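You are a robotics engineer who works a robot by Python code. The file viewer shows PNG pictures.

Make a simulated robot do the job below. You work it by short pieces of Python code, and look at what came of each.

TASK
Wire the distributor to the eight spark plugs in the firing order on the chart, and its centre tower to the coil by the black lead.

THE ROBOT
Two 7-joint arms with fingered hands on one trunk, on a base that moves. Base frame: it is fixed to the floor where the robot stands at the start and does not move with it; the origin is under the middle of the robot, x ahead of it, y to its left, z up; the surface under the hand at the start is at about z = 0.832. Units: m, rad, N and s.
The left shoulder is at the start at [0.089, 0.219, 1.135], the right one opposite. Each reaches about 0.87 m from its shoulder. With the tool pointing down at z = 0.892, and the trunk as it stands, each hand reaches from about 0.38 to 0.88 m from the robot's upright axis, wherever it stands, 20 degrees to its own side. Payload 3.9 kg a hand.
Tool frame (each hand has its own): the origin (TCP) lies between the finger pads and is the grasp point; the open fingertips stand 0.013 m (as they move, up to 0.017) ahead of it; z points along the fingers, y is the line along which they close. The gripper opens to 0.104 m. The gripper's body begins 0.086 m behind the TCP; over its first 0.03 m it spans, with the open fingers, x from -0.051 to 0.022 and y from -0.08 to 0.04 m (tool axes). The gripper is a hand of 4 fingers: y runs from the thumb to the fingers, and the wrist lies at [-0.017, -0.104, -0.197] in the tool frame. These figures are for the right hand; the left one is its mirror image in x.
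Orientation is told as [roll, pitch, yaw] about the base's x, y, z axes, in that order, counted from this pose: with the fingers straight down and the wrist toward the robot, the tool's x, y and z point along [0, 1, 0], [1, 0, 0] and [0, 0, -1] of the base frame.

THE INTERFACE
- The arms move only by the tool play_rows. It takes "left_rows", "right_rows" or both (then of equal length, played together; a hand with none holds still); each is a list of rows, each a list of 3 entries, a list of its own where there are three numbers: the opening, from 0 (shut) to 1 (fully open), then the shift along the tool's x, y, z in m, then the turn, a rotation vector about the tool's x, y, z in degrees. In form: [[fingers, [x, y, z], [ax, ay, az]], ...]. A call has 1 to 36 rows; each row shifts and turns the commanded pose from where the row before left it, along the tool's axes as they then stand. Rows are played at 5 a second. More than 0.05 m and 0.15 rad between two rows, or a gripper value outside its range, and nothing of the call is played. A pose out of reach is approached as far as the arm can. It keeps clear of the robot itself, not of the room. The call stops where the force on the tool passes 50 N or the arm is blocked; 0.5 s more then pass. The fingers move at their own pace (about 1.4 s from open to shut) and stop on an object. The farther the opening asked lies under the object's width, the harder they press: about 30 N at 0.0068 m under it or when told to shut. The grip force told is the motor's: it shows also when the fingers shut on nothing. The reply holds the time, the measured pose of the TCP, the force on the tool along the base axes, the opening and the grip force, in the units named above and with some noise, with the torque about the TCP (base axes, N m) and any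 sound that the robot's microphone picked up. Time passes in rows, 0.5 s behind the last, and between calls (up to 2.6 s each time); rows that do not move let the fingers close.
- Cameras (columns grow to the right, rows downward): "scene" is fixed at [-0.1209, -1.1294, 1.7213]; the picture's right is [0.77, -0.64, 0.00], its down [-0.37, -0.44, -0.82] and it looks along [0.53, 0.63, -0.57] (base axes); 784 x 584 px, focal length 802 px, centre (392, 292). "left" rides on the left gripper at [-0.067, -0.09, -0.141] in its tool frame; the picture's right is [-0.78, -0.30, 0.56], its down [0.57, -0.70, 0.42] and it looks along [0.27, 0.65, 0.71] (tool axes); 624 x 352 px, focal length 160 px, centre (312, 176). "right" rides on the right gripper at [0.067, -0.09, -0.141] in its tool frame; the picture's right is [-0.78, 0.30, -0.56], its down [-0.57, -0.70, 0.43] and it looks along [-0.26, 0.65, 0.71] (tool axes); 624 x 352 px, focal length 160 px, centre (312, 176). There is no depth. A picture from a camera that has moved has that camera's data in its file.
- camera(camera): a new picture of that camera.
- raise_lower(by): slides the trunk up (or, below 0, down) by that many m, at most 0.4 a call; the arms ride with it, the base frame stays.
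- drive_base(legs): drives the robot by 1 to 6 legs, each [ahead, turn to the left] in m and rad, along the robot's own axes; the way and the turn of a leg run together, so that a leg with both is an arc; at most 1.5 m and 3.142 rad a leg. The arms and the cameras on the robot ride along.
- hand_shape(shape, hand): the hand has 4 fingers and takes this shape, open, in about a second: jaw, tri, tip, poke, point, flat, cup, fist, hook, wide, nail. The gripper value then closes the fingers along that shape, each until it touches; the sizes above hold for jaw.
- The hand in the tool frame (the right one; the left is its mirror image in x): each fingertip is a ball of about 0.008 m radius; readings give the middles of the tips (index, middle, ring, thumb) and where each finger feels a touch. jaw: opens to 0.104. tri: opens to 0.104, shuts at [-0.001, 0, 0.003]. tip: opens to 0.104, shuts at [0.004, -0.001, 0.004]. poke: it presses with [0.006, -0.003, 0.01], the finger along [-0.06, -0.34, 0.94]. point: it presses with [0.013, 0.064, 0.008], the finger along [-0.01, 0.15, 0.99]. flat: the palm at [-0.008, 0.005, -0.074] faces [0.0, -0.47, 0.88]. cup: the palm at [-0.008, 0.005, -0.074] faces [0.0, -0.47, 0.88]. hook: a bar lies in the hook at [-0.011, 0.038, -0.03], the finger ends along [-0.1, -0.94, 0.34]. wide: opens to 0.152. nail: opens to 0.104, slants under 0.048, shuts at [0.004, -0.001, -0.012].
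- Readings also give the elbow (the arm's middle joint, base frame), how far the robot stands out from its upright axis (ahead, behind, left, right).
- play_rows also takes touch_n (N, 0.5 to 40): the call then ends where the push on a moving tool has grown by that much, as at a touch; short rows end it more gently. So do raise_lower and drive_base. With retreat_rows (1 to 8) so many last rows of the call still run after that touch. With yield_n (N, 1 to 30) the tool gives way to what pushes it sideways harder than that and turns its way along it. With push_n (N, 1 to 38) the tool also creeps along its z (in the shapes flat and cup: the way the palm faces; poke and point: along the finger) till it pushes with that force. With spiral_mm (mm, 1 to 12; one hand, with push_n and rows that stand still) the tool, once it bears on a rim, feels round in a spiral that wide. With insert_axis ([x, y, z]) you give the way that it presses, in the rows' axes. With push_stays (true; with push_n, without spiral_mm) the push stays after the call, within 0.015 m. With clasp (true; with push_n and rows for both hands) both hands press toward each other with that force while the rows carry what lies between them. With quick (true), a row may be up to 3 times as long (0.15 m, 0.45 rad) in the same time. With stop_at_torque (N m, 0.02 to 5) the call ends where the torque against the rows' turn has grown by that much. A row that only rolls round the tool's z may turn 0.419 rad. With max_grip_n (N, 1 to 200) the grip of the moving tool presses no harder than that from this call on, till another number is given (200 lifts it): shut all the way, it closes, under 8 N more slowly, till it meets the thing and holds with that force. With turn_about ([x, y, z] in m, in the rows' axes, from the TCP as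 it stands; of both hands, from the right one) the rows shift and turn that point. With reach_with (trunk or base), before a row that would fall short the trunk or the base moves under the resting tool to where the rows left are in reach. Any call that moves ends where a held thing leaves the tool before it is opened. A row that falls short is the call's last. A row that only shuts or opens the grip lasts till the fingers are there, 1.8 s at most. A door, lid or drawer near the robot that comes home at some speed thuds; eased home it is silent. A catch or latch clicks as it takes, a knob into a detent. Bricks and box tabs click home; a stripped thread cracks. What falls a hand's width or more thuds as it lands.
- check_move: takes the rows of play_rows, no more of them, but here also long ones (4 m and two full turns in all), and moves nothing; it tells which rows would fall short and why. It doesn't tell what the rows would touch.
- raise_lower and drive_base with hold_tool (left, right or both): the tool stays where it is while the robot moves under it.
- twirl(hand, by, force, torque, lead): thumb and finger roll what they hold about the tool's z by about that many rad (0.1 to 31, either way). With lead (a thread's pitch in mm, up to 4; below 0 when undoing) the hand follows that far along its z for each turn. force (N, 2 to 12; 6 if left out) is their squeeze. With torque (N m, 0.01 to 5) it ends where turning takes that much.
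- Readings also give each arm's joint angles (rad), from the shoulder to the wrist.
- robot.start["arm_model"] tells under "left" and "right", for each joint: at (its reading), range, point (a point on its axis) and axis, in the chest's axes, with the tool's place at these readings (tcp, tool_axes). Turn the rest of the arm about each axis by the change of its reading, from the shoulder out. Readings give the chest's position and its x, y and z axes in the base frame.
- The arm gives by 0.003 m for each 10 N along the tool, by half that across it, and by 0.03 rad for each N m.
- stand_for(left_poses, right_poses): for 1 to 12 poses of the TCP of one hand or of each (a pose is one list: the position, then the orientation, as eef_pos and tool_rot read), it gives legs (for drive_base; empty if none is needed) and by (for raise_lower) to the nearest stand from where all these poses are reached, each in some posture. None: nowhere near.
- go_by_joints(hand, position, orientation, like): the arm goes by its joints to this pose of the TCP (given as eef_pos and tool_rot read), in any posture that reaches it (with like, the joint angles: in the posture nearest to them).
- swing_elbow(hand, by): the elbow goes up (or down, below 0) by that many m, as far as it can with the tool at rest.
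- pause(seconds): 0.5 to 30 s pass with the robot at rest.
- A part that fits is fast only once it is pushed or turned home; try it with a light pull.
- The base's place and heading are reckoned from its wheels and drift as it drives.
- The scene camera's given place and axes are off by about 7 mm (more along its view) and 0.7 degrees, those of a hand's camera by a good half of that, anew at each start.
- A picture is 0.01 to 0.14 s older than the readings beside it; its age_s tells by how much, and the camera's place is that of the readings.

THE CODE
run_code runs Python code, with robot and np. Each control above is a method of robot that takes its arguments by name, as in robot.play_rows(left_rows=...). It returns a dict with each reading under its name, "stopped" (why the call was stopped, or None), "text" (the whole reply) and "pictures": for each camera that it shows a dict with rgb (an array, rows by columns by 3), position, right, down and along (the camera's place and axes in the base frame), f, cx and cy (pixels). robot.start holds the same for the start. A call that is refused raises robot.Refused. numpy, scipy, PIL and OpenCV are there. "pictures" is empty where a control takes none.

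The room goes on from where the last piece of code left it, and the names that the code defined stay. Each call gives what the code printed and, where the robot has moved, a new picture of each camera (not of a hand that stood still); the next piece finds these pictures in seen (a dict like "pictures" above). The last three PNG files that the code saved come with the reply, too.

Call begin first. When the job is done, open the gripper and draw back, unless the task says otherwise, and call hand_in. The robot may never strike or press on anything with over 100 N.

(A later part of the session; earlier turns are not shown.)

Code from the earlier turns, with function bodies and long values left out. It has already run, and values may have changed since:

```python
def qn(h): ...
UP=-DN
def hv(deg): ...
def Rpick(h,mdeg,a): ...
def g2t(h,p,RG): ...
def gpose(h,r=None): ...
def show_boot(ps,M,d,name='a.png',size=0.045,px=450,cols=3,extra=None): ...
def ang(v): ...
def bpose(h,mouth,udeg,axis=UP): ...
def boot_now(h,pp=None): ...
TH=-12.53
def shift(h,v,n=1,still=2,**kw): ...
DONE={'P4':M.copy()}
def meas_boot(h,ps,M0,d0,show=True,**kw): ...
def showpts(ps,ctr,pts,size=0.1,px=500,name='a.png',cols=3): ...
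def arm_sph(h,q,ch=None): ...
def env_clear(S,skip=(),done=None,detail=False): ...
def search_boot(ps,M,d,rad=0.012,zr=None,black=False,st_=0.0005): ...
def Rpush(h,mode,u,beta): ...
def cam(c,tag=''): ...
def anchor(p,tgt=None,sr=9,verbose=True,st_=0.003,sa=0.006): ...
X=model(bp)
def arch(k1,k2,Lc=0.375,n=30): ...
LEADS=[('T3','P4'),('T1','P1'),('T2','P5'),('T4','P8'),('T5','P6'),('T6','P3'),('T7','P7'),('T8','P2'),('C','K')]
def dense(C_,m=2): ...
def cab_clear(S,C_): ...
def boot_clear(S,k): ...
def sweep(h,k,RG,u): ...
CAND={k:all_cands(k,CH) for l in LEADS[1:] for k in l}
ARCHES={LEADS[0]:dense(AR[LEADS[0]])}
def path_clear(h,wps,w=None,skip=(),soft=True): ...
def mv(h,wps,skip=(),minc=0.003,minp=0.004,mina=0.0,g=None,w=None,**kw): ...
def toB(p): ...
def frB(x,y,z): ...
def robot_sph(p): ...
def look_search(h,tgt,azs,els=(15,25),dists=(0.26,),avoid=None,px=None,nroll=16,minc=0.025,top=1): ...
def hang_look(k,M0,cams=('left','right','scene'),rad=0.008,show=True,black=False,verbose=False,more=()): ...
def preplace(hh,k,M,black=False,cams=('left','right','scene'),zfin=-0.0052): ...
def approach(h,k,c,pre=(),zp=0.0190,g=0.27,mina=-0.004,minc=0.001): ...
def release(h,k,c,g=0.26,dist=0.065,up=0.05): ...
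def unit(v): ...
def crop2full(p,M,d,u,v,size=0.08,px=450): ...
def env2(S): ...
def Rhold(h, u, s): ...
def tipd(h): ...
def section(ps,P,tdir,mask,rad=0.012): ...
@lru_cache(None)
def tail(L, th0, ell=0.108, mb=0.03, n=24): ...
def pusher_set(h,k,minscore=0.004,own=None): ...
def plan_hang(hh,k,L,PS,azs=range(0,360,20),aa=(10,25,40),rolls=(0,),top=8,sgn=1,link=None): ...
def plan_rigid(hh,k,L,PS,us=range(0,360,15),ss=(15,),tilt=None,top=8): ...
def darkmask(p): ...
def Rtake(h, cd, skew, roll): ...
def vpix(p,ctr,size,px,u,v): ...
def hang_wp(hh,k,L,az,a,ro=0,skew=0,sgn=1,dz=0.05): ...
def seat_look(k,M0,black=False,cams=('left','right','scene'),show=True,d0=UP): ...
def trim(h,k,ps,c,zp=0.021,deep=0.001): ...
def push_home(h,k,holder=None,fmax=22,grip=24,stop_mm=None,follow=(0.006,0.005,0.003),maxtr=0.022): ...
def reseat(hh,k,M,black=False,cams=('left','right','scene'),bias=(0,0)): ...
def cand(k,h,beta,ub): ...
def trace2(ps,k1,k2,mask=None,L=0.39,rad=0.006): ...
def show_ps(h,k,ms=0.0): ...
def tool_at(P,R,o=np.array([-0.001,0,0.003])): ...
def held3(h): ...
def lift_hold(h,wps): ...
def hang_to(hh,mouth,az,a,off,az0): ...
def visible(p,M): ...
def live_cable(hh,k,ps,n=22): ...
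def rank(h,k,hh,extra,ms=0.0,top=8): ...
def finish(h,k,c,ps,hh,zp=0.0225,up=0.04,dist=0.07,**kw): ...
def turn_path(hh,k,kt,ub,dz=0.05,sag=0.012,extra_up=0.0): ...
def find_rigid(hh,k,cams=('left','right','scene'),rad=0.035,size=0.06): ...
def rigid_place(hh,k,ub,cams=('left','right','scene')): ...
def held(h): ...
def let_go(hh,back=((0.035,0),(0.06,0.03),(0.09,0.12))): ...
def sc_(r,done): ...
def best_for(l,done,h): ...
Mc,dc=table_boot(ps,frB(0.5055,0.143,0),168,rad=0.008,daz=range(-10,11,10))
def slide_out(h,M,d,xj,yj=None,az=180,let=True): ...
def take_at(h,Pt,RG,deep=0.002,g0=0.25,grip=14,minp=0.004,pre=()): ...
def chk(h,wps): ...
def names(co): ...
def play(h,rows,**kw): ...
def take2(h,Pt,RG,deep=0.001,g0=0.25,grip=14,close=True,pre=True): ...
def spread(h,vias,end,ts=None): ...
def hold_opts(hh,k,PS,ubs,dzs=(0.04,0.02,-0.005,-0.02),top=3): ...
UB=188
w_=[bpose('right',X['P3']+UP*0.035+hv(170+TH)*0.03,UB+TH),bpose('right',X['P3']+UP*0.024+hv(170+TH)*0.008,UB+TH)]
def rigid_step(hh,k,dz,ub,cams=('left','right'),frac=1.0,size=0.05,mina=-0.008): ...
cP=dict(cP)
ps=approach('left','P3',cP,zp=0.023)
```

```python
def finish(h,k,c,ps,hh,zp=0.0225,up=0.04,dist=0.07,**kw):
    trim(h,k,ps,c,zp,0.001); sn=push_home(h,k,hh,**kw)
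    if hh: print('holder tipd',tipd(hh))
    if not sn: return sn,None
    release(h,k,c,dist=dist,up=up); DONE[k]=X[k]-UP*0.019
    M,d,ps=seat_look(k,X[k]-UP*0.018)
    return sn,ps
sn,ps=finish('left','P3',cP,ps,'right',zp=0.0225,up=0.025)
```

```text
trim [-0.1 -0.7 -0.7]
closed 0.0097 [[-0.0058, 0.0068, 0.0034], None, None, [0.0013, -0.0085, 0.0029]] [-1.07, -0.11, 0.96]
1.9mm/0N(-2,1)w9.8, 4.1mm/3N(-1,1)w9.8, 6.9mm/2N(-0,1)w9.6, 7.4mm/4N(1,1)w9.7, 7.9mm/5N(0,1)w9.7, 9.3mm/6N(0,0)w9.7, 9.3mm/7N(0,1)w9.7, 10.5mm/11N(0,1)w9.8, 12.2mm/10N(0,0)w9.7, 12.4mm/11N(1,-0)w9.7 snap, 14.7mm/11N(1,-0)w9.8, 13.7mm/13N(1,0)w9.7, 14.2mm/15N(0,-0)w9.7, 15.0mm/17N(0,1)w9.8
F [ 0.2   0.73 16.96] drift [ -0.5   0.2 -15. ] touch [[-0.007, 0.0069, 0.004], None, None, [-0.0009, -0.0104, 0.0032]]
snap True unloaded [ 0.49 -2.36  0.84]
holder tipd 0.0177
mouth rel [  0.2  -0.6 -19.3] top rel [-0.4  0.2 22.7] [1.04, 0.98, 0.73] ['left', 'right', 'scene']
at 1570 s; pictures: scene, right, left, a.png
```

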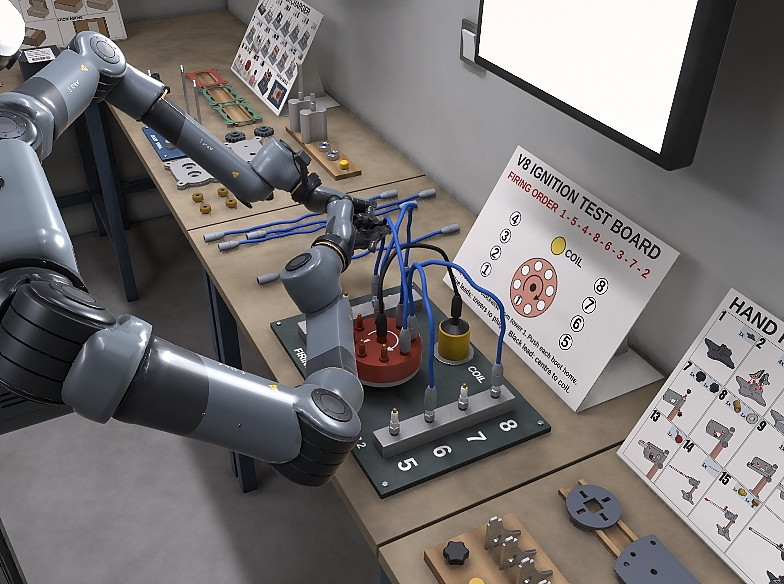

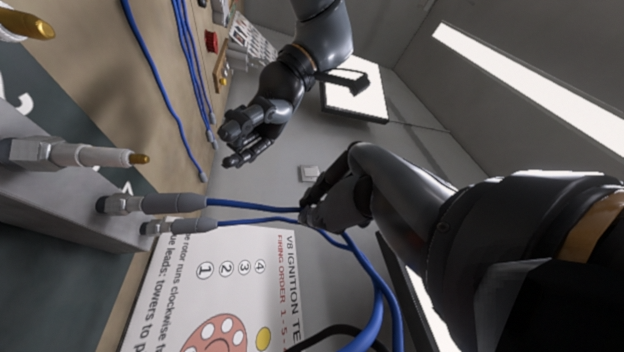

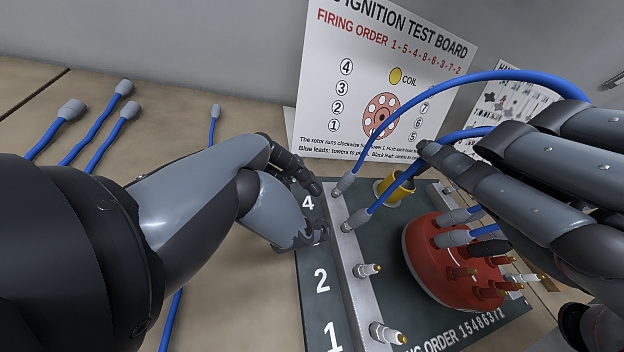

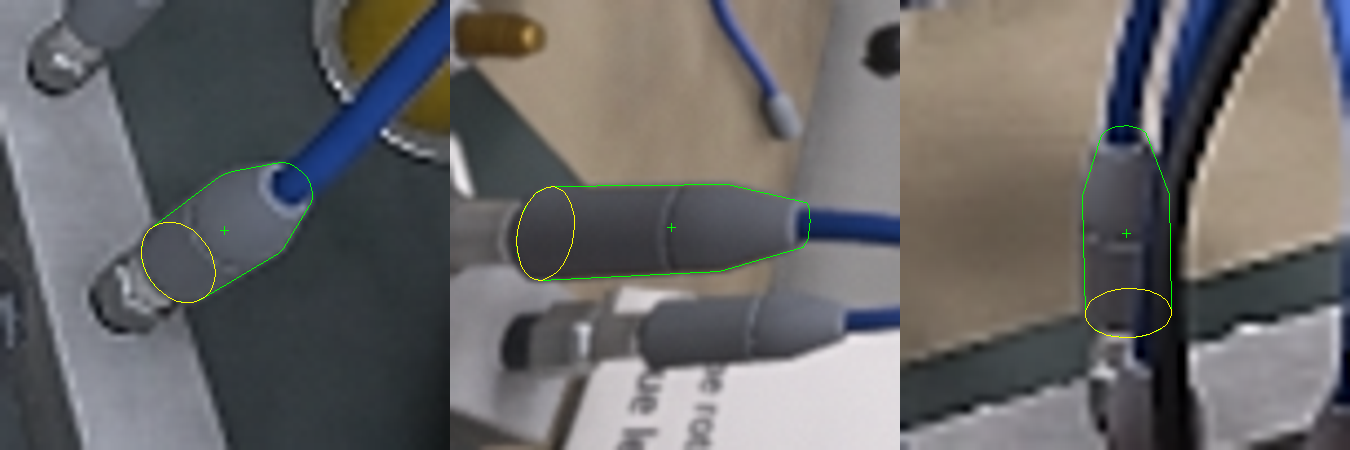

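```python
let_go('right',back=((0.035,0.003),(0.07,0.02),(0.13,0.05)))
print(toB(gpose('right')[0]),qn('right'))
print(ARCHES.keys(),LEADS)
```

```text
[ 0.5454 -0.0922  1.1118] [ 0.881  0.646 -1.316  2.103 -0.677 -0.908  0.632]
dict_keys([('T3', 'P4'), ('T4', 'P8'), ('C', 'K'), ('T5', 'P6')]) [('T3', 'P4'), ('T1', 'P1'), ('T2', 'P5'), ('T4', 'P8'), ('T5', 'P6'), ('T6', 'P3'), ('T7', 'P7'), ('T8', 'P2'), ('C', 'K')]
at 1578 s; pictures: scene, right
```

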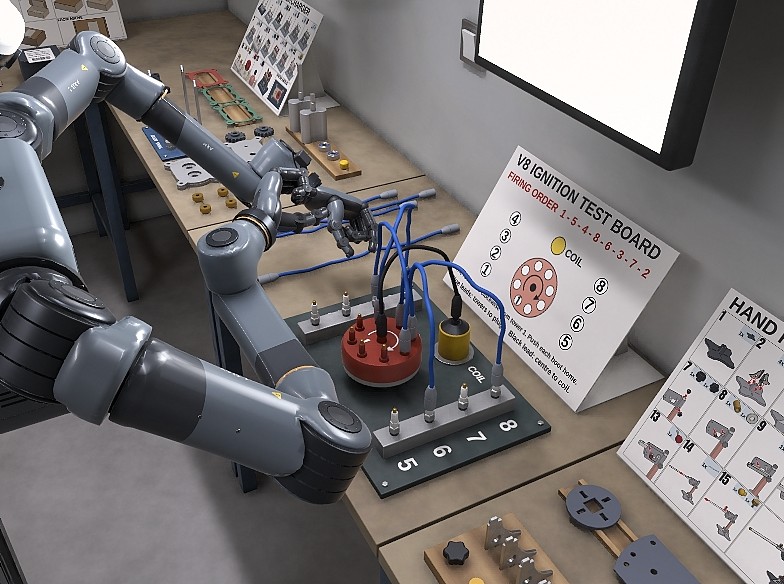

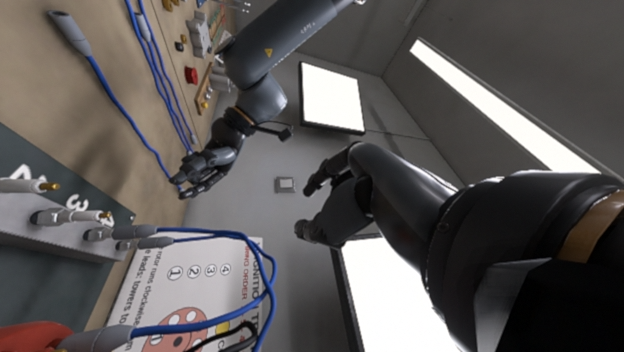

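```python
ARCHES[('T6','P3')]=dense(arch('T6','P3'))
ctr=frB(0.64,-0.2,0.99)
LPl=look_search('left',ctr,range(90,140,10),els=(20,30),dists=(0.36,0.42),minc=0.03,px=(440,150)); print(path_clear('left',[LPl]),chk('left',[LPl]).split('\n')[0][:100])
LPr=look_search('right',ctr,range(170,215,10),els=(10,20),dists=(0.34,0.4),minc=0.03,px=(190,150)); print(path_clear('right',[LPr]),chk('right',[LPr]).split('\n')[0][:100],toB(LPr[0]))
```

```text
[(120, 20, np.float64(0.0), 0.41), (120, 20, np.float64(0.0), 0.43), (110, 20, np.float64(0.0), 0.63), (110, 20, np.float64(0.0), 0.65), (120, 20, np.float64(0.0), 0.41)]
(0.0616, 'P3', 0.1137, 0.4, 0.0638, 'T6') every row is in reach
[(170, 10, np.float64(0.0), 0.38), (170, 10, np.float64(0.0), 0.38), (170, 10, np.float64(0.0), 0.36), (170, 10, np.float64(0.0), 0.35), (170, 10, np.float64(0.0), 0.37)]
(0.1234, 'rightstuff', 0.0751, 0.27, 0.0928, 'T3') right hand would fall short: row 8, 9 (row 8: the arm would meet the robot's body; short by 0.018 m  [ 0.4013 -0.2034  1.1477]
at 1578 s; pictures: scene
```

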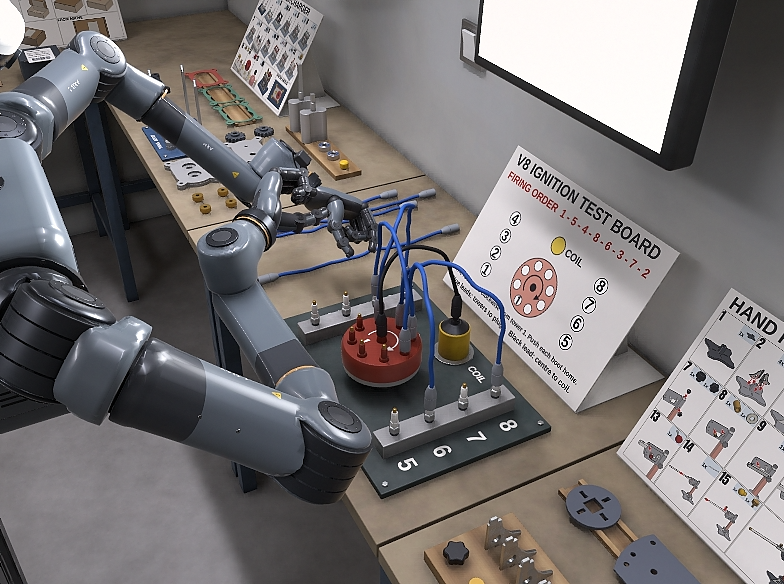

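```python
Rmid=Rtake('right',hv(110+TH),0,-70)
wr=[g2t('right',frB(0.52,-0.17,1.12),Rmid),g2t('right',frB(0.51,-0.28,1.05),Rpush('right','up',205+TH,65)),g2t('right',frB(0.50,-0.33,0.97),Rpush('right','up',205+TH,62))]
print(path_clear('right',wr),chk('right',wr).split('\n')[0][:150])
```

```text
(0.0581, 'P5', 0.1301, 0.25, 0.0755, 'T5') every row is in reach
at 1578 s; pictures: scene
```

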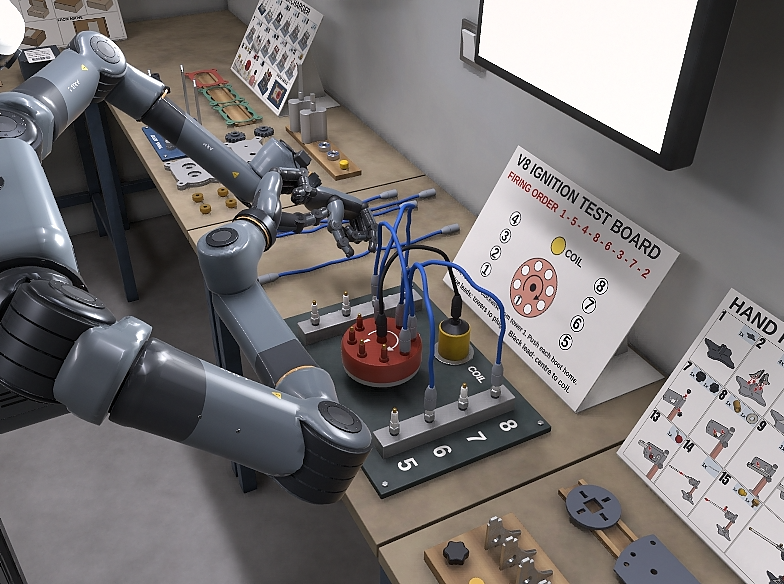

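```python
pv=[anchor(cam('left'),ctr,verbose=False)]
mv('right',wr[:1],step=0.025,touch_n=5); pv.append(anchor(cam('right'),ctr,verbose=False))
mv('right',wr[1:],step=0.025,touch_n=5); mv('left',[LPl],step=0.025,touch_n=5)
pv+=[anchor(cam(n),ctr,verbose=False) for n in ('left','right','scene')]
allp=np.vstack([C_[::2] for C_ in ARCHES.values()])
showpts(pv[1:],ctr,allp,0.2,700,cols=2);
```

```text
at 1597 s; pictures: scene, right, left, a.png
```

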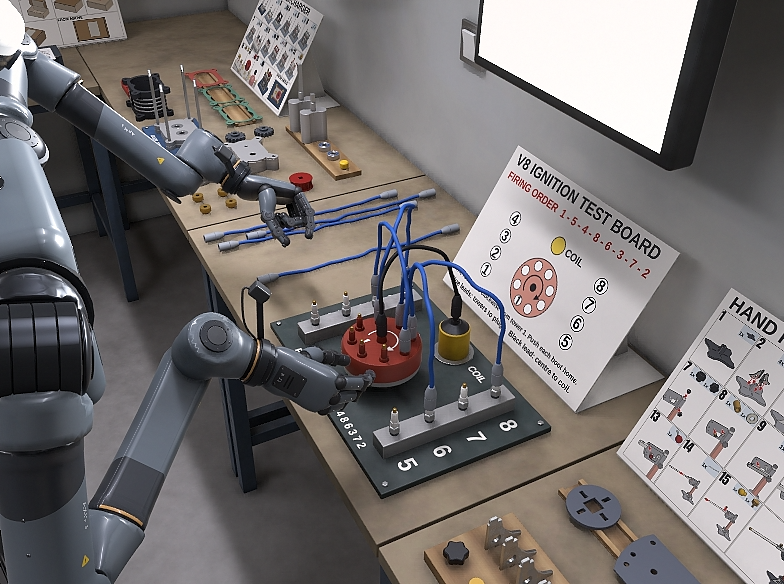

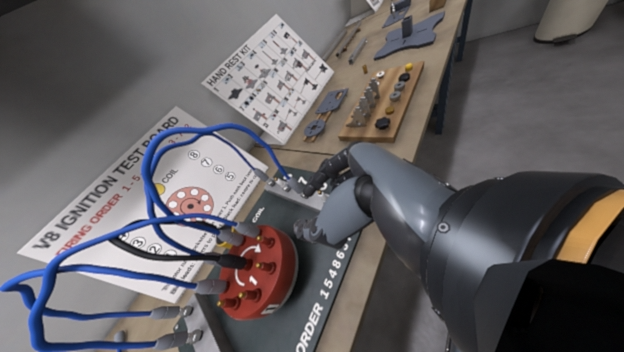

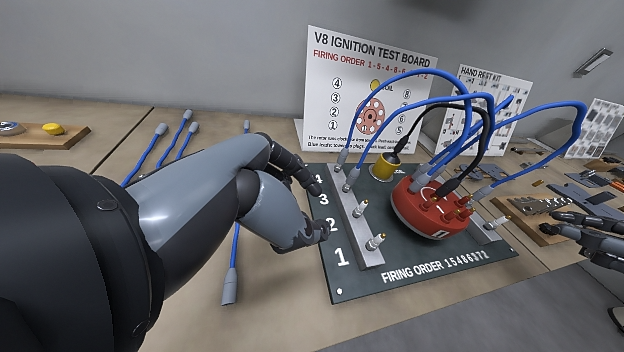

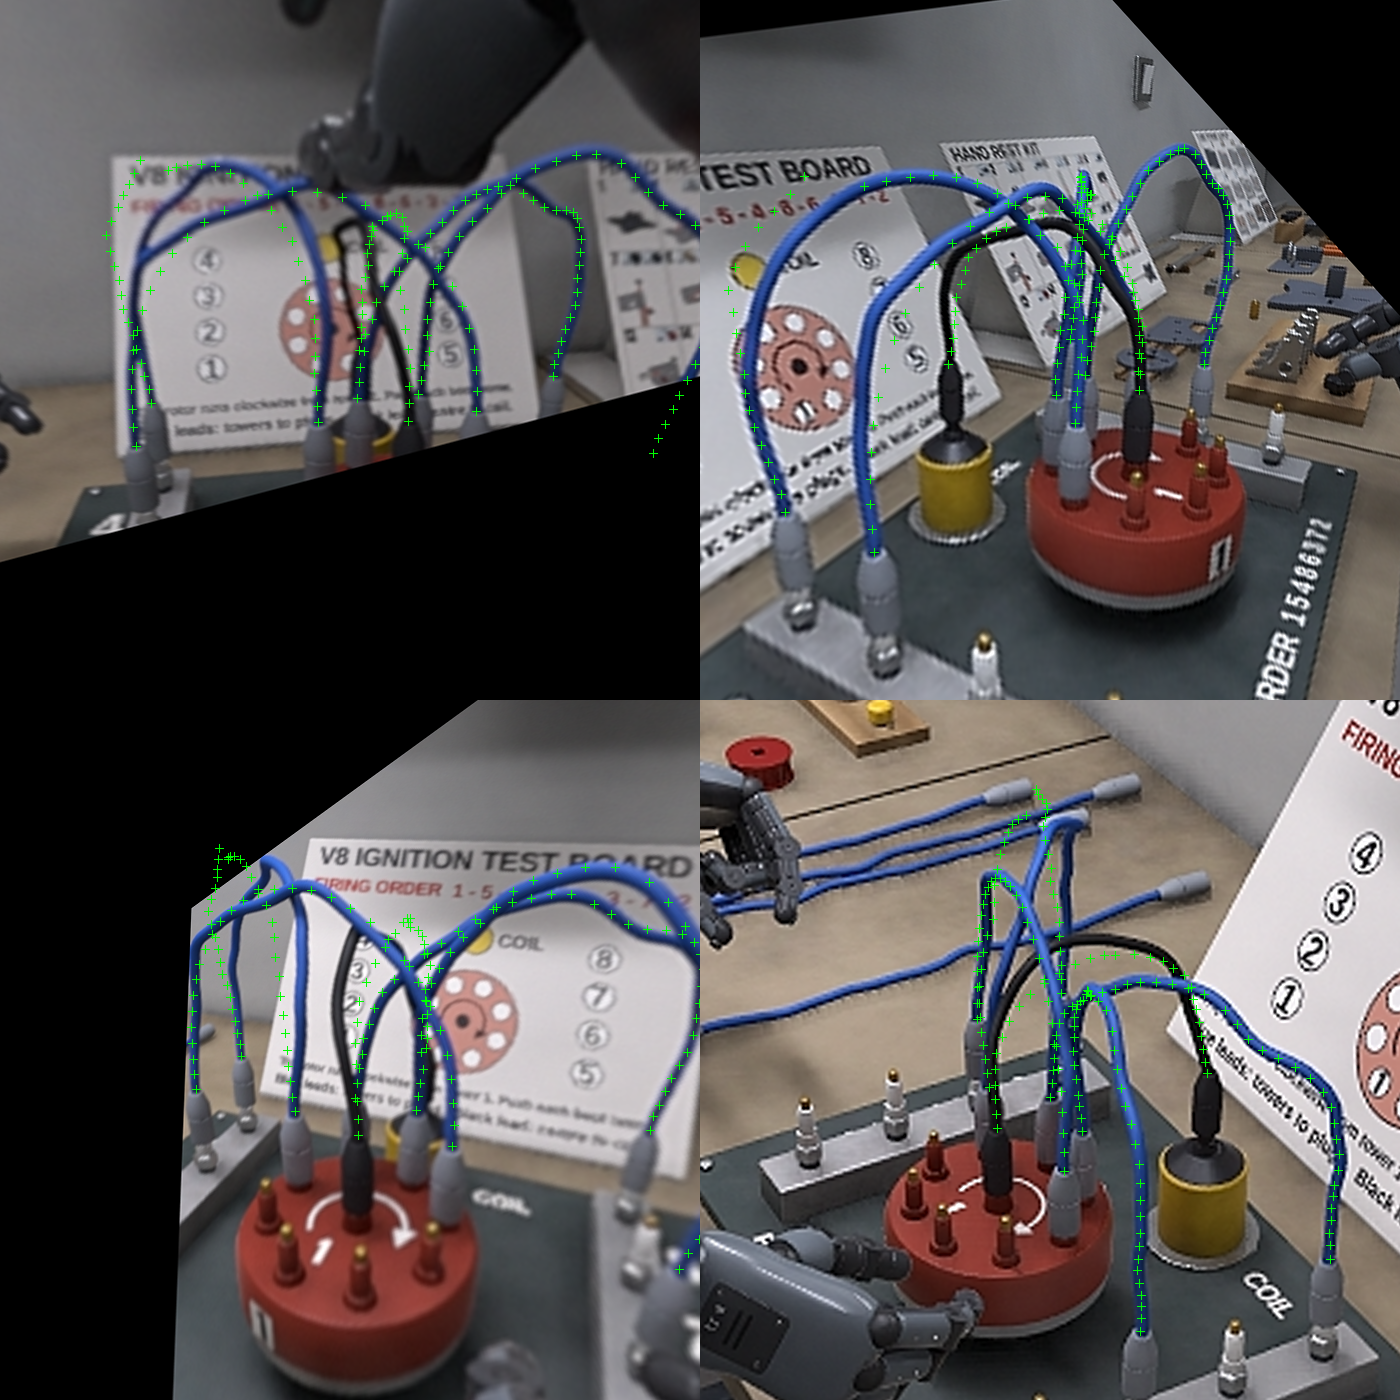

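```python
NEW={}
for l,mk,L_ in ((('T6','P3'),None,0.39),(('T3','P4'),None,0.39),(('C','K'),darkmask,0.30),(('T4','P8'),None,0.39)):
    try: NEW[l]=trace2(pv[1:],l[0],l[1],mask=mk,L=L_)
    except Exception as e: print(l,e)
print(len(ARCHES[('C','K')]))
showpts(pv[1:],ctr,np.vstack(list(NEW.values())),0.2,700,cols=2);
```

```text
T6 P3 gap 0.0032 n 38 min score 0.6 0.74
T3 P4 gap 0.0051 n 38 min score 0.68 0.7
C K gap 0.0062 n 28 min score 0.25 0.33
T4 P8 gap 0.0152 n 39 min score 0.71 0.22
57
at 1597 s; pictures: a.png
```

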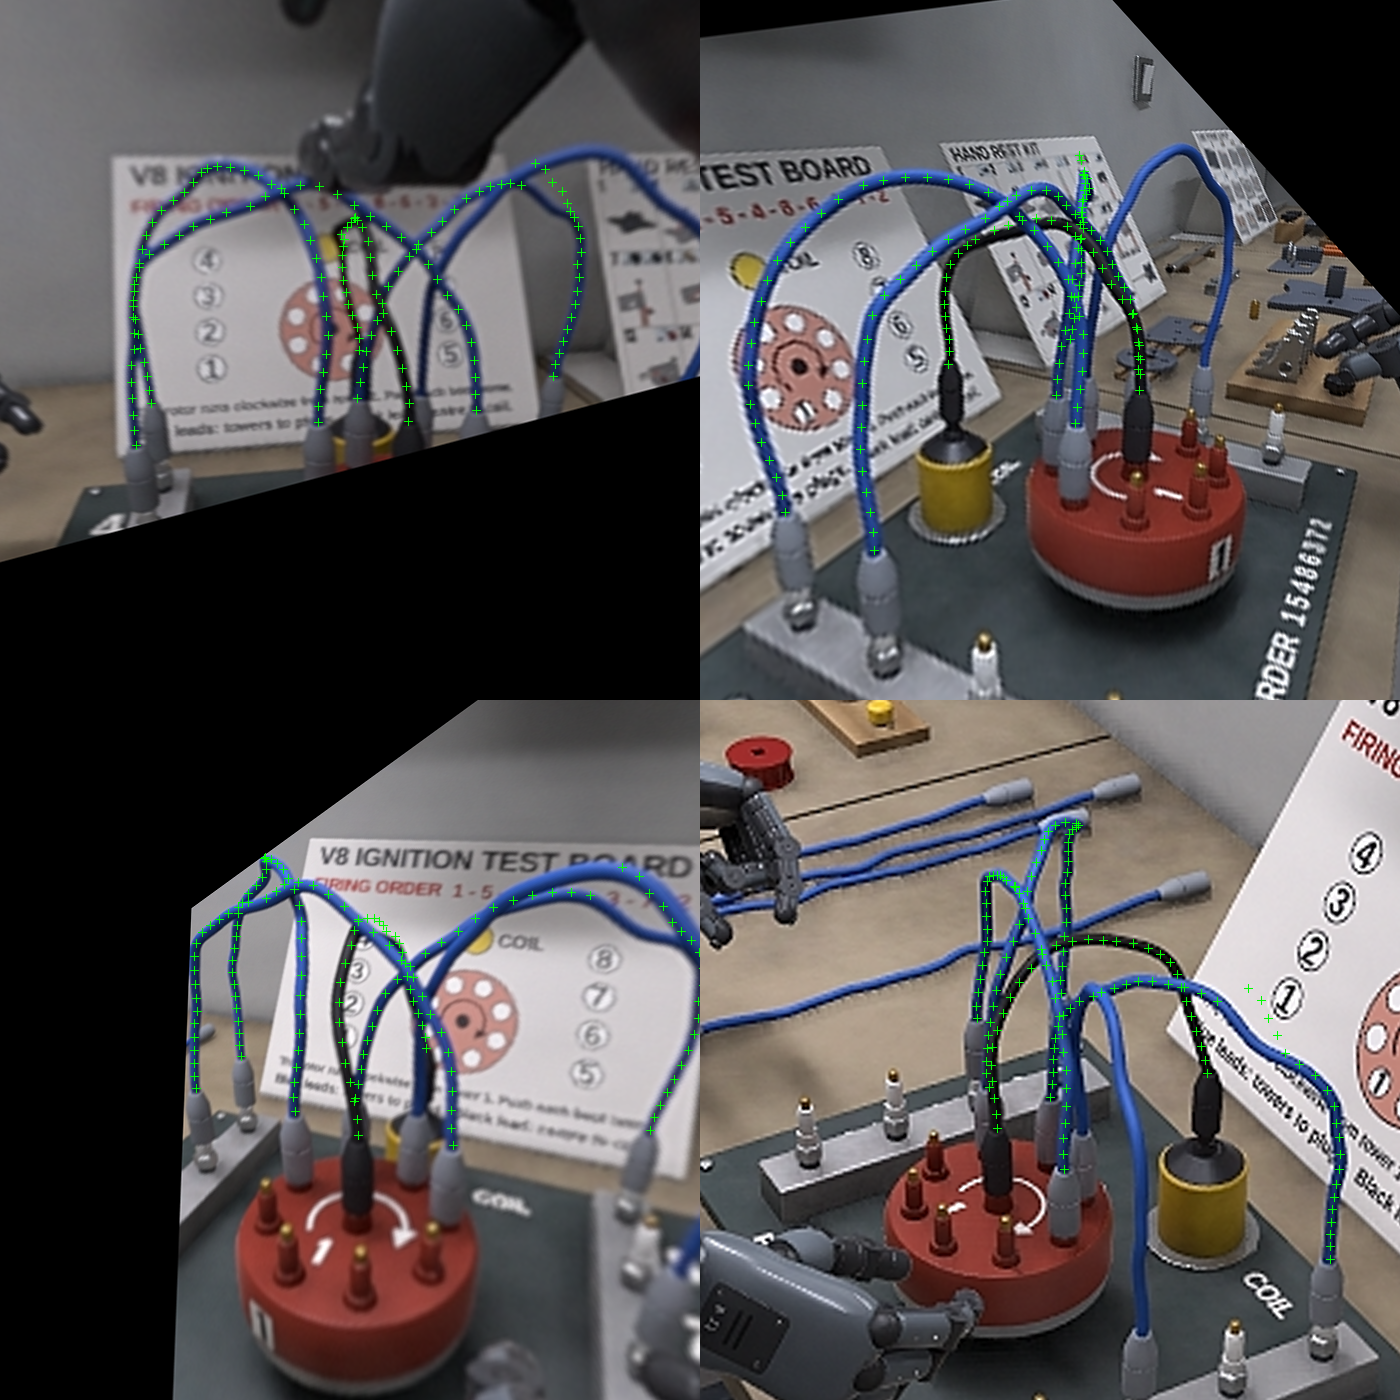

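```python
for l in (('T6','P3'),('T3','P4'),('C','K')): ARCHES[l]=dense(NEW[l])
import itertools, time
REM=[('T2','P5'),('T1','P1'),('T7','P7'),('T8','P2')]
PRED={l:dense(arch(*l)) for l in REM}
A_real=dict(ARCHES); D_real=dict(DONE)
SW={}
for l in REM:
    for k in l:
        SW[k]=[(c,np.vstack([sweep(c['h'],k,Rpush(c['h'],'up',c['ub']+TH,c['beta']),c['ub']+TH),arm_sph(c['h'],c['q'])])) for c in CAND[k] if c['mode']=='up']
t0=time.time(); TABL={}
for k,lst in SW.items():
    for i,(c,S) in enumerate(lst):
        base_a=min(cab_clear(S,C_) for C_ in A_real.values()); base_e=env_clear(S,skip=(k,))[0]
        TABL[k,i]=(base_a,base_e,{l:(cab_clear(S,PRED[l]),min(boot_clear(S,l[0]),boot_clear(S,l[1]))) for l in REM if k not in l})
print(time.time()-t0)
def bestp(k,h,prev):
    b=(-1,None)
    for i,(c,S) in enumerate(SW[k]):
        if c['h']!=h: continue
        a,e,dd=TABL[k,i]
        for l in prev: a=min(a,dd[l][0]); e=min(e,dd[l][1])
        s=min(e,(a+0.012)*0.6,0.012)-0.01*max(0,0.3-c['mg'])
        if s>b[0]: b=(s,f"{h[0]}({c['beta']},{c['ub']})a{a*1e3:.0f}e{e*1e3:.0f}m{c['mg']:.1f}")
    return b
for l in REM:
    oth=[x for x in REM if x!=l]
    for n in range(4):
        for prev in itertools.combinations(oth,n):
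            line=np.linspace(X[l[0]]+UP*0.04,X[l[0]]+UP*0.25,30); hc=min(cab_clear(np.c_[line,np.full(30,0.0035)],C_) for C_ in list(A_real.values())+[PRED[x] for x in prev])
            print(l[0],'after',[x[0] for x in prev],'hang',round(hc*1e3),'|',*[bestp(l[0],h,prev)[1] for h in ('left','right')],'|',*[bestp(l[1],h,prev)[1] for h in ('left','right')])
```

```text
7.755009651184082
T2 after [] hang 28 | l(33,180)a13e8m0.4 r(25,180)a16e11m0.3 | l(25,100)a19e16m0.5 r(25,160)a9e36m0.4
T2 after ['T1'] hang 21 | l(25,200)a-8e-1m0.4 r(25,240)a-14e-6m0.3 | l(25,100)a19e16m0.5 r(25,160)a9e36m0.4
T2 after ['T7'] hang 28 | l(33,180)a13e8m0.4 r(25,180)a16e11m0.3 | l(25,110)a17e21m0.4 r(25,170)a9e40m0.4
T2 after ['T8'] hang 1 | l(42,180)a2e7m0.4 r(25,180)a2e11m0.3 | l(25,110)a17e21m0.4 r(25,160)a9e36m0.4
T2 after ['T1', 'T7'] hang 21 | l(25,200)a-8e-1m0.4 r(25,240)a-14e-6m0.3 | l(25,110)a17e21m0.4 r(25,170)a9e40m0.4
T2 after ['T1', 'T8'] hang 1 | l(42,200)a-15e-1m0.4 r(33,30)a-21e-3m0.2 | l(25,110)a17e21m0.4 r(25,160)a9e36m0.4
T2 after ['T7', 'T8'] hang 1 | l(42,180)a2e7m0.4 r(25,180)a2e11m0.3 | l(25,110)a17e21m0.4 r(25,170)a9e40m0.4
T2 after ['T1', 'T7', 'T8'] hang 1 | l(42,200)a-15e-1m0.4 r(33,30)a-21e-3m0.2 | l(25,110)a17e21m0.4 r(25,170)a9e40m0.4
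T1 after [] hang 40 | l(25,90)a6e11m0.3 r(33,230)a15e10m0.3 | l(25,40)a32e17m0.5 r(25,250)a49e27m0.4
T1 after ['T2'] hang 14 | l(33,210)a4e6m0.3 r(33,230)a15e10m0.3 | l(25,40)a32e17m0.5 r(25,250)a21e23m0.4
T1 after ['T7'] hang 40 | l(25,90)a6e11m0.3 r(25,230)a6e9m0.3 | l(25,40)a32e17m0.5 r(25,250)a49e27m0.4
T1 after ['T8'] hang 4 | l(25,100)a7e7m0.3 r(42,150)a10e3m0.3 | l(25,130)a34e29m0.3 r(25,250)a25e21m0.4
T1 after ['T2', 'T7'] hang 14 | l(33,210)a4e6m0.3 r(25,230)a6e9m0.3 | l(25,40)a32e17m0.5 r(25,250)a21e23m0.4
T1 after ['T2', 'T8'] hang 4 | l(42,150)a5e-1m0.3 r(52,160)a4e-1m0.3 | l(25,130)a34e29m0.3 r(25,250)a21e21m0.4
T1 after ['T7', 'T8'] hang 4 | l(25,100)a7e7m0.3 r(42,150)a10e3m0.3 | l(25,130)a34e29m0.3 r(25,250)a25e21m0.4
T1 after ['T2', 'T7', 'T8'] hang 4 | l(42,150)a5e-1m0.3 r(52,160)a4e-1m0.3 | l(25,130)a34e29m0.3 r(25,250)a21e21m0.4
T7 after [] hang 30 | l(25,180)a12e11m0.3 r(33,180)a13e8m0.5 | l(33,140)a-13e3m0.2 r(42,270)a14e13m0.7
T7 after ['T2'] hang 10 | l(33,180)a9e8m0.4 r(33,180)a13e8m0.5 | l(25,30)a-21e-3m0.6 r(42,270)a14e13m0.7
T7 after ['T1'] hang 30 | l(25,180)a8e11m0.3 r(33,180)a3e8m0.5 | l(33,140)a-13e3m0.2 r(42,270)a14e13m0.7
T7 after ['T8'] hang 30 | l(33,350)a-22e-6m0.5 r(33,160)a-11e-1m0.4 | l(33,140)a-13e3m0.2 r(42,270)a14e13m0.7
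T7 after ['T2', 'T1'] hang 10 | l(33,180)a7e8m0.4 r(33,180)a3e8m0.5 | l(25,30)a-22e-3m0.6 r(42,270)a14e13m0.7
T7 after ['T2', 'T8'] hang 10 | l(33,350)a-22e-6m0.5 r(33,160)a-11e-1m0.4 | l(25,30)a-21e-3m0.6 r(42,270)a14e13m0.7
T7 after ['T1', 'T8'] hang 30 | l(33,350)a-22e-6m0.5 r(42,250)a-1e-1m0.4 | l(33,140)a-13e3m0.2 r(42,270)a14e13m0.7
T7 after ['T2', 'T1', 'T8'] hang 10 | l(33,350)a-22e-6m0.5 r(42,160)a-11e-1m0.4 | l(25,30)a-22e-3m0.6 r(42,270)a14e13m0.7
T8 after [] hang 41 | l(33,130)a15e9m0.4 r(25,270)a6e11m0.4 | l(25,100)a19e16m0.4 r(25,240)a14e13m0.4
T8 after ['T2'] hang 7 | l(33,130)a2e8m0.4 r(33,140)a2e8m0.3 | l(25,100)a19e16m0.4 r(33,220)a14e15m0.2
T8 after ['T1'] hang 30 | l(42,210)a10e3m0.3 r(25,270)a6e11m0.4 | l(42,90)a14e13m0.5 r(25,240)a-10e10m0.4
T8 after ['T7'] hang 30 | l(33,130)a15e9m0.4 r(25,140)a14e9m0.3 | l(25,100)a19e16m0.4 r(25,240)a14e13m0.4
T8 after ['T2', 'T1'] hang 7 | l(42,210)a10e3m0.3 r(33,220)a9e3m0.3 | l(42,90)a14e13m0.5 r(42,230)a-12e2m0.3
T8 after ['T2', 'T7'] hang 7 | l(33,130)a2e8m0.4 r(33,140)a2e8m0.3 | l(25,100)a19e16m0.4 r(33,220)a14e15m0.2
T8 after ['T1', 'T7'] hang 30 | l(52,200)a4e-1m0.3 r(42,210)a5e-1m0.3 | l(42,90)a14e13m0.5 r(25,240)a-10e10m0.4
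T8 after ['T2', 'T1', 'T7'] hang 7 | l(52,200)a4e-1m0.3 r(42,210)a5e-1m0.3 | l(42,90)a14e13m0.5 r(42,230)a-12e2m0.3
at 1597 s; pictures: none, as the robot has not moved
```

```python
PS7=show_ps('right','T7',0.003); PSP7=show_ps('right','P7',0.003)
r1=plan_hang('left','T7',0.29,PS7,azs=range(90,250,20),aa=(10,25,38),top=6)
print()
for L_ in (0.10,0.13):
    print(L_); r2=plan_rigid('left','P7',L_,PSP7,us=range(90,250,10),ss=(15,35),top=6)
print(toB(ARCHES[('T5','P6')][::6]).round(3).tolist()); print(toB(PRED[('T7','P7')][::6]).round(3).tolist())
```

```text
T7 right [(33, 180, 13, 8, 0.5), (25, 190, 16, 8, 0.3), (25, 180, 11, 7, 0.3), (42, 180, 14, 7, 0.5), (33, 190, 17, 7, 0.4), (52, 170, 11, 6, 0.4), (42, 170, 10, 6, 0.4), (33, 200, 21, 5, 0.4), (42, 190, 17, 5, 0.4), (52, 180, 15, 5, 0.4), (25, 200, 20, 6, 0.2), (33, 170, 9, 5, 0.4), (25, 170, 6, 3, 0.4), (42, 200, 21, 3, 0.4)]
P7 right [(42, 270, 14, 13, 0.7), (52, 270, 16, 13, 0.3), (33, 270, 11, 12, 0.7), (52, 260, 10, 9, 0.8), (52, 280, 10, 9, 0.9), (33, 260, 5, 8, 0.7), (42, 260, 7, 8, 0.6), (42, 280, 8, 8, 0.8), (25, 270, 1, 11, 0.7), (33, 280, 4, 7, 0.7), (25, 280, 2, 7, 0.7), (33, 250, 0, 7, 0.6), (42, 250, 0, 5, 0.6), (25, 260, -5, 9, 0.7)]
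9.5 az230 a38 ro0 mg0.57 env218 ar145 tail-ar35 | push 33,180 mg0.50 ar13 env8 pair33 tail23 q[1.5, 0.9, -0.9, 1.9, 1.7, -1.1, 1.2]
9.4 az210 a38 ro0 mg0.70 env221 ar149 tail-ar36 | push 33,180 mg0.50 ar13 env8 pair23 tail22 q[1.4, 0.8, -0.8, 1.8, 1.9, -1.3, 0.7]
9.4 az190 a38 ro0 mg0.51 env191 ar152 tail-ar36 | push 33,180 mg0.50 ar13 env8 pair21 tail21 q[1.4, 0.7, -0.7, 1.6, 2.1, -1.5, 0.4]
9.2 az150 a10 ro0 mg0.36 env238 ar187 tail-ar37 | push 33,180 mg0.50 ar13 env8 pair26 tail18 q[1.4, 0.9, -0.6, 1.8, 2.2, -1.6, -0.4]
9.0 az170 a38 ro0 mg0.27 env155 ar155 tail-ar36 | push 33,180 mg0.50 ar13 env8 pair31 tail20 q[1.5, 0.6, -0.8, 1.4, 2.3, -1.7, 0.0]
9.0 az150 a25 ro0 mg0.23 env175 ar171 tail-ar36 | push 33,180 mg0.50 ar13 env8 pair38 tail18 q[1.6, 0.7, -0.9, 1.5, 2.3, -1.8, -0.4]

0.1
0.13
6.9 u130 s35 mg0.67 env93 ar4 | push 52,280 mg0.85 ar10 env9 pair52 q[1.7, 0.7, -1.9, 1.4, 0.5, 0.6, 0.2]
[[0.638, -0.241, 0.96], [0.634, -0.245, 0.989], [0.631, -0.243, 1.019], [0.627, -0.251, 1.047], [0.622, -0.269, 1.07], [0.614, -0.289, 1.09], [0.608, -0.317, 1.096], [0.6, -0.342, 1.078], [0.594, -0.367, 1.063], [0.59, -0.382, 1.038], [0.59, -0.385, 1.008], [0.592, -0.38, 0.979], [0.597, -0.376, 0.95]]
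[[0.575, -0.267, 0.959], [0.575, -0.267, 0.997], [0.578, -0.271, 1.034], [0.587, -0.283, 1.068], [0.605, -0.306, 1.09], [0.628, -0.335, 1.093], [0.648, -0.36, 1.074], [0.659, -0.374, 1.041], [0.662, -0.377, 1.004], [0.66, -0.375, 0.966], [0.659, -0.373, 0.929]]
at 1597 s; pictures: none, as the robot has not moved
```

```python
r1=plan_hang('left','P7',0.29,PSP7,azs=range(90,270,20),aa=(10,25,38),top=6)
PS7b=pusher_set('right','T7',0.002)
for L_ in (0.10,0.12):
    print(L_); r2=plan_rigid('left','T7',L_,PS7b,us=range(40,250,10),ss=(15,35),top=6)
PS7l=pusher_set('left','T7',0.002)
print('right holds, left pushes'); r3=plan_rigid('right','T7',0.10,PS7l,us=range(150,330,10),ss=(15,35),top=6)
```

```text
13.7 az170 a10 ro0 mg0.63 env200 ar106 tail-ar25 | push 42,270 mg0.70 ar14 env13 pair87 tail20 q[1.6, 0.5, -0.9, 1.5, 1.9, -1.4, -0.1]
13.7 az190 a10 ro0 mg0.79 env219 ar119 tail-ar29 | push 42,270 mg0.70 ar14 env13 pair72 tail19 q[1.6, 0.5, -1.0, 1.6, 1.7, -1.2, 0.3]
13.7 az210 a10 ro0 mg0.84 env205 ar135 tail-ar37 | push 42,270 mg0.70 ar14 env13 pair52 tail17 q[1.7, 0.5, -1.1, 1.6, 1.5, -1.2, 0.8]
13.7 az190 a25 ro0 mg0.64 env166 ar120 tail-ar35 | push 42,270 mg0.70 ar14 env13 pair79 tail20 q[1.6, 0.4, -0.9, 1.3, 1.9, -1.4, 0.2]
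13.7 az210 a25 ro0 mg0.81 env167 ar134 tail-ar41 | push 42,270 mg0.70 ar14 env13 pair64 tail20 q[1.6, 0.4, -1.0, 1.4, 1.7, -1.2, 0.6]
13.7 az230 a25 ro0 mg0.81 env157 ar146 tail-ar48 | push 42,270 mg0.70 ar14 env13 pair60 tail21 q[1.7, 0.4, -1.1, 1.4, 1.5, -1.1, 1.1]
0.1
7.0 u240 s15 mg0.23 env89 ar9 | push 52,170 mg0.43 ar11 env6 pair17 q[0.6, -0.2, -1.0, 1.4, -1.1, -1.7, 0.1]
6.8 u230 s15 mg0.35 env90 ar17 | push 52,170 mg0.43 ar11 env6 pair12 q[0.5, -0.1, -1.0, 1.6, -1.0, -1.6, 0.0]
4.2 u100 s15 mg0.70 env70 ar9 | push 42,240 mg0.37 ar10 env3 pair27 q[1.1, 0.8, -1.3, 1.3, -0.2, 1.3, 0.1]
4.1 u100 s35 mg0.46 env89 ar16 | push 42,240 mg0.37 ar10 env3 pair24 q[0.9, 0.5, -0.5, 1.5, 2.1, -1.5, -2.1]
4.1 u90 s35 mg0.34 env90 ar6 | push 42,240 mg0.37 ar10 env3 pair28 q[1.1, 0.5, -0.6, 1.3, 2.3, -1.7, -2.3]
4.1 u110 s15 mg0.94 env83 ar15 | push 42,240 mg0.37 ar10 env3 pair20 q[1.0, 0.9, -1.2, 1.5, -0.2, 1.1, 0.1]
0.12
6.4 u240 s15 mg0.23 env109 ar9 | push 42,170 mg0.45 ar10 env6 pair26 q[0.6, -0.2, -1.0, 1.5, -1.1, -1.7, 0.0]
5.0 u230 s15 mg0.34 env109 ar15 | push 42,170 mg0.45 ar10 env6 pair8 q[0.7, 0.0, -1.1, 1.7, -0.9, -1.7, 0.1]
4.1 u100 s15 mg0.71 env89 ar14 | push 42,240 mg0.37 ar10 env3 pair25 q[1.1, 0.8, -1.3, 1.3, -0.1, 1.3, 0.1]
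4.1 u100 s35 mg0.45 env108 ar22 | push 42,240 mg0.37 ar10 env3 pair23 q[0.9, 0.5, -0.5, 1.5, 2.1, -1.6, -2.0]
4.1 u90 s35 mg0.32 env109 ar20 | push 42,240 mg0.37 ar10 env3 pair29 q[1.1, 0.5, -0.6, 1.3, 2.3, -1.7, -2.2]
4.1 u110 s15 mg0.95 env101 ar23 | push 42,240 mg0.37 ar10 env3 pair17 q[1.0, 0.9, -1.2, 1.5, -0.2, 1.1, 0.1]
right holds, left pushes
at 1597 s; pictures: none, as the robot has not moved
```

```python
def assume(ls):
    ARCHES.clear(); ARCHES.update(A_real); DONE.clear(); DONE.update(D_real)
    for l in ls:
        ARCHES[l]=PRED[l]
        for k in l: DONE[k]=X[k]-UP*0.019
def evalrigid(k,hh,L_=0.10,us=range(0,360,15),ms=-0.002,top=3):
    hp='right' if hh=='left' else 'left'; PS_=pusher_set(hp,k,ms); print('  rigid',k,'holder',hh,len(PS_))
    if PS_: return plan_rigid(hh,k,L_,PS_,us=us,ss=(15,35),top=top)
t0=time.time()
assume([('T7','P7')]); print('T2-P5 after T7')
evalrigid('P5','left',us=range(60,250,15)); evalrigid('T2','left',us=range(60,250,15))
assume([('T7','P7'),('T2','P5')]); print('T1-P1 after T7,T2')
evalrigid('P1','left',us=range(30,250,15)); evalrigid('P1','right',us=range(130,330,15)); evalrigid('T1','left',us=range(60,250,15))
assume([]); print(time.time()-t0)
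```

```text
T2-P5 after T7
  rigid P5 holder left 75
13.2 u120 s15 mg0.88 env36 ar27 | push 52,270 mg0.33 ar17 env13 pair51 q[0.8, 0.7, -1.1, 1.6, -0.4, 0.6, 0.2]
13.2 u120 s35 mg0.78 env91 ar29 | push 52,270 mg0.33 ar17 env13 pair51 q[1.5, 0.8, -1.7, 1.7, 0.1, 0.5, 0.2]
13.1 u135 s15 mg0.69 env68 ar34 | push 52,270 mg0.33 ar17 env13 pair48 q[0.8, 0.7, -1.1, 1.8, -0.5, 0.2, 0.3]
  rigid T2 holder left 17
3.8 u240 s15 mg0.42 env86 ar13 | push 42,170 mg0.34 ar22 env3 pair11 q[0.4, 0.0, -0.9, 1.7, -1.1, -1.6, -0.0]
-0.8 u90 s35 mg0.40 env90 ar21 | push 42,210 mg0.43 ar3 env-2 pair6 q[1.5, 0.9, -1.8, 1.2, -0.1, 1.6, 0.1]
-0.9 u90 s15 mg0.30 env83 ar20 | push 42,210 mg0.43 ar3 env-2 pair11 q[1.2, 0.8, -1.4, 1.1, -0.2, 1.7, -0.0]
T1-P1 after T7,T2
  rigid P1 holder left 38
13.2 u105 s15 mg0.47 env109 ar97 | push 52,220 mg0.42 ar50 env36 pair33 q[0.8, 1.2, -1.1, 1.4, -0.2, 1.5, -0.0]
13.1 u105 s35 mg0.55 env109 ar96 | push 52,220 mg0.42 ar50 env36 pair29 q[1.0, 1.3, -1.3, 1.5, -0.3, 1.5, 0.2]
13.0 u90 s35 mg0.26 env109 ar87 | push 52,240 mg0.31 ar29 env24 pair51 q[1.1, 1.1, -1.3, 1.2, -0.4, 1.8, 0.2]
  rigid P1 holder right 83
13.7 u220 s15 mg0.62 env81 ar46 | push 52,60 mg0.63 ar50 env12 pair51 q[0.7, 0.7, -1.2, 1.9, -0.5, 0.1, 0.2]
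13.7 u235 s35 mg0.58 env90 ar17 | push 52,60 mg0.63 ar50 env12 pair53 q[1.7, 0.8, -2.0, 1.9, 0.8, 0.4, -0.3]
13.5 u205 s15 mg0.51 env95 ar75 | push 52,60 mg0.63 ar50 env12 pair50 q[0.7, 0.7, -1.2, 2.0, -0.5, -0.3, 0.2]
  rigid T1 holder left 29
5.5 u105 s15 mg0.76 env88 ar3 | push 42,240 mg0.42 ar-1 env4 pair24 q[0.9, 1.0, -1.2, 1.5, -0.2, 1.2, 0.1]
5.4 u105 s35 mg0.78 env88 ar2 | push 42,240 mg0.42 ar-1 env4 pair21 q[1.2, 1.1, -1.3, 1.5, -0.3, 1.2, 0.4]
5.4 u120 s15 mg0.72 env89 ar5 | push 42,240 mg0.42 ar-1 env4 pair11 q[0.8, 1.2, -1.1, 1.8, -0.2, 0.9, 0.1]
23.111432552337646
at 1597 s; pictures: none, as the robot has not moved
```

```python
assume([('T7','P7'),('T2','P5'),('T1','P1')]); print('T8-P2 last')
show_ps('left','T8',-0.006); show_ps('right','T8',-0.006); show_ps('left','P2',0.0); show_ps('right','P2',-0.006)
evalrigid('P2','right',us=range(130,330,15)); evalrigid('T8','left',us=range(60,250,15),ms=-0.004)
assume([('T7','P7'),('T2','P5')]); print('T8-P2 before T1')
show_ps('left','T8',0.0); show_ps('right','T8',0.0)
evalrigid('P2','left',us=range(30,250,15));evalrigid('P2','right',us=range(130,330,15)); evalrigid('T8','left',us=range(60,250,15))
assume([('T7','P7'),('T2','P5'),('T8','P2')]); print('T1-P1 last')
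show_ps('left','T1',-0.006); show_ps('right','T1',-0.006)
evalrigid('P1','left',us=range(30,250,15));evalrigid('T1','left',us=range(60,250,15),ms=-0.004)
assume([])
```

```text
T8-P2 last
T8 left [(52, 200, 4, -1, 0.3), (42, 200, 4, -1, 0.3), (33, 200, 4, -1, 0.3), (25, 200, 3, -1, 0.3), (52, 190, 3, -2, 0.3), (42, 190, 3, -2, 0.4), (33, 190, 2, -3, 0.4), (25, 190, 2, -3, 0.4), (42, 210, 1, -4, 0.3), (52, 210, 1, -4, 0.2), (33, 210, 0, -4, 0.3), (25, 210, -4, -4, 0.3), (33, 180, -2, -6, 0.4), (25, 180, -3, -6, 0.4)]
T8 right [(42, 210, 5, -1, 0.3), (33, 210, 4, -1, 0.3), (52, 210, 5, -1, 0.3), (52, 200, 3, -2, 0.3), (25, 210, 4, -1, 0.2), (42, 200, 2, -2, 0.4), (33, 200, 2, -3, 0.4), (25, 200, 1, -3, 0.3), (52, 220, 1, -4, 0.3), (33, 220, 0, -4, 0.3), (52, 190, 0, -5, 0.4), (42, 220, 1, -4, 0.2), (42, 190, -1, -5, 0.4), (33, 190, -1, -5, 0.5)]
P2 left [(42, 90, 14, 13, 0.5), (52, 90, 16, 13, 0.5), (33, 90, 10, 12, 0.4), (52, 100, 10, 9, 0.5), (52, 80, 11, 9, 0.6), (33, 100, 3, 8, 0.4), (42, 100, 6, 8, 0.4), (42, 80, 10, 8, 0.5), (33, 80, 8, 7, 0.5), (25, 80, 6, 7, 0.5), (25, 90, -1, 11, 0.4), (25, 60, 1, 6, 0.6), (33, 110, -4, 7, 0.4), (25, 70, 2, 5, 0.5)]
P2 right [(42, 230, -12, 2, 0.3), (33, 230, -12, 5, 0.3), (25, 240, -10, -1, 0.4), (25, 230, -15, 9, 0.3), (33, 240, -14, -3, 0.4), (52, 210, -15, 1, 0.2), (52, 230, -11, -4, 0.3), (52, 220, -17, -3, 0.2), (25, 220, -18, 3, 0.2), (33, 200, -17, -4, 0.2), (42, 220, -20, 4, 0.2), (42, 210, -19, 1, 0.1), (33, 220, -20, 3, 0.2), (25, 210, -19, 1, 0.1)]
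  rigid P2 holder right 31
6.4 u190 s15 mg0.67 env81 ar3 | push 52,80 mg0.61 ar11 env9 pair27 q[1.1, 0.6, -1.5, 1.8, -0.7, -0.7, 0.7]
  rigid T8 holder left 8
T8-P2 before T1
T8 left [(33, 130, 2, 8, 0.4), (25, 140, 6, 9, 0.2), (33, 140, 8, 7, 0.3), (25, 130, -2, 9, 0.2), (42, 130, 3, 5, 0.4), (42, 120, -3, 4, 0.4), (42, 140, 9, 4, 0.3), (33, 120, -6, 4, 0.4), (25, 150, 11, 5, 0.1), (33, 150, 14, 4, 0.2), (52, 190, 8, 3, 0.3), (42, 190, 8, 3, 0.4), (52, 130, 4, 2, 0.5), (25, 180, 11, 2, 0.4)]
T8 right [(33, 140, 2, 8, 0.3), (25, 150, 4, 7, 0.3), (33, 150, 9, 6, 0.3), (42, 140, 5, 6, 0.3), (42, 130, -2, 7, 0.2), (25, 160, 11, 5, 0.4), (25, 140, -4, 9, 0.3), (52, 130, 1, 6, 0.1), (42, 150, 13, 4, 0.3), (33, 160, 16, 4, 0.4), (42, 160, 21, 3, 0.4), (33, 130, -6, 6, 0.2), (52, 140, 9, 3, 0.2), (25, 170, 18, 2, 0.4)]
  rigid P2 holder left 16
8.9 u105 s15 mg0.35 env98 ar40 | push 52,220 mg0.22 ar11 env9 pair33 q[1.0, 1.0, -1.3, 1.1, -0.1, 1.7, -0.1]
8.9 u105 s35 mg0.43 env98 ar39 | push 52,220 mg0.22 ar11 env9 pair29 q[1.1, 1.1, -1.4, 1.2, -0.3, 1.6, 0.2]
7.8 u120 s15 mg0.71 env98 ar42 | push 52,220 mg0.22 ar11 env9 pair14 q[0.8, 1.2, -1.2, 1.4, -0.1, 1.3, -0.1]
  rigid P2 holder right 52
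13.4 u205 s15 mg0.77 env65 ar33 | push 52,90 mg0.51 ar17 env13 pair33 q[0.9, 0.7, -1.2, 1.7, -1.0, -0.2, 0.9]
13.3 u205 s35 mg0.61 env89 ar42 | push 52,90 mg0.51 ar17 env13 pair29 q[1.2, 0.8, -1.5, 1.9, 0.2, -0.3, 0.2]
10.5 u220 s35 mg0.72 env85 ar10 | push 52,80 mg0.61 ar11 env9 pair47 q[1.4, 0.8, -1.6, 1.8, 0.3, 0.1, 0.2]
  rigid T8 holder left 26
T1-P1 last
T1 left [(42, 150, 5, -1, 0.3), (52, 150, 5, -1, 0.4), (33, 150, 4, -1, 0.2), (52, 160, 3, -2, 0.3), (25, 150, 4, -1, 0.2), (42, 160, 2, -2, 0.2), (33, 160, 2, -3, 0.2), (52, 140, 1, -4, 0.5), (42, 140, 1, -4, 0.4), (33, 140, 0, -4, 0.3), (52, 170, 0, -5, 0.2), (25, 140, -1, -5, 0.2)]
T1 right [(52, 160, 4, -1, 0.3), (42, 160, 4, -1, 0.4), (33, 160, 4, -1, 0.3), (25, 160, 3, -1, 0.3), (52, 170, 3, -2, 0.4), (42, 170, 3, -2, 0.4), (33, 170, 2, -3, 0.4), (25, 170, 2, -3, 0.4), (42, 150, 1, -4, 0.3), (33, 150, 0, -4, 0.3), (52, 150, 1, -4, 0.2), (25, 150, -1, -4, 0.3), (33, 180, -2, -6, 0.5), (25, 180, -3, -6, 0.4)]
  rigid P1 holder left 37
13.2 u105 s15 mg0.47 env98 ar35 | push 52,220 mg0.42 ar37 env32 pair33 q[0.8, 1.2, -1.1, 1.4, -0.2, 1.5, -0.0]
13.1 u105 s35 mg0.55 env98 ar35 | push 52,220 mg0.42 ar37 env32 pair29 q[1.0, 1.3, -1.3, 1.5, -0.3, 1.5, 0.2]
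13.0 u90 s35 mg0.26 env97 ar31 | push 52,240 mg0.31 ar29 env24 pair51 q[1.1, 1.1, -1.3, 1.2, -0.4, 1.8, 0.2]
  rigid T1 holder left 9
at 1597 s; pictures: none, as the robot has not moved
```

```python
assume([]); h='left'
print(toB(Mc),ang(dc)-TH)
RGp=Rpick(h,ang(-dc),0); end=g2t(h,Mc+dc*0.014+UP*0.09+hv(270+TH)*0.0,RGp)
wl=spread(h,[frB(0.52,0.10,1.0)],end); print(toB(gpose(h)[0]),path_clear(h,wl),chk(h,wl).split('\n')[0][:150])
```

```text
[0.5064 0.1437 0.8295] 0.5987949787449125
[0.5549 0.0395 0.9702] (0.0903, 'table', 0.2769, 0.48, 0.1378, 'T6') every row is in reach
at 1597 s; pictures: scene
```

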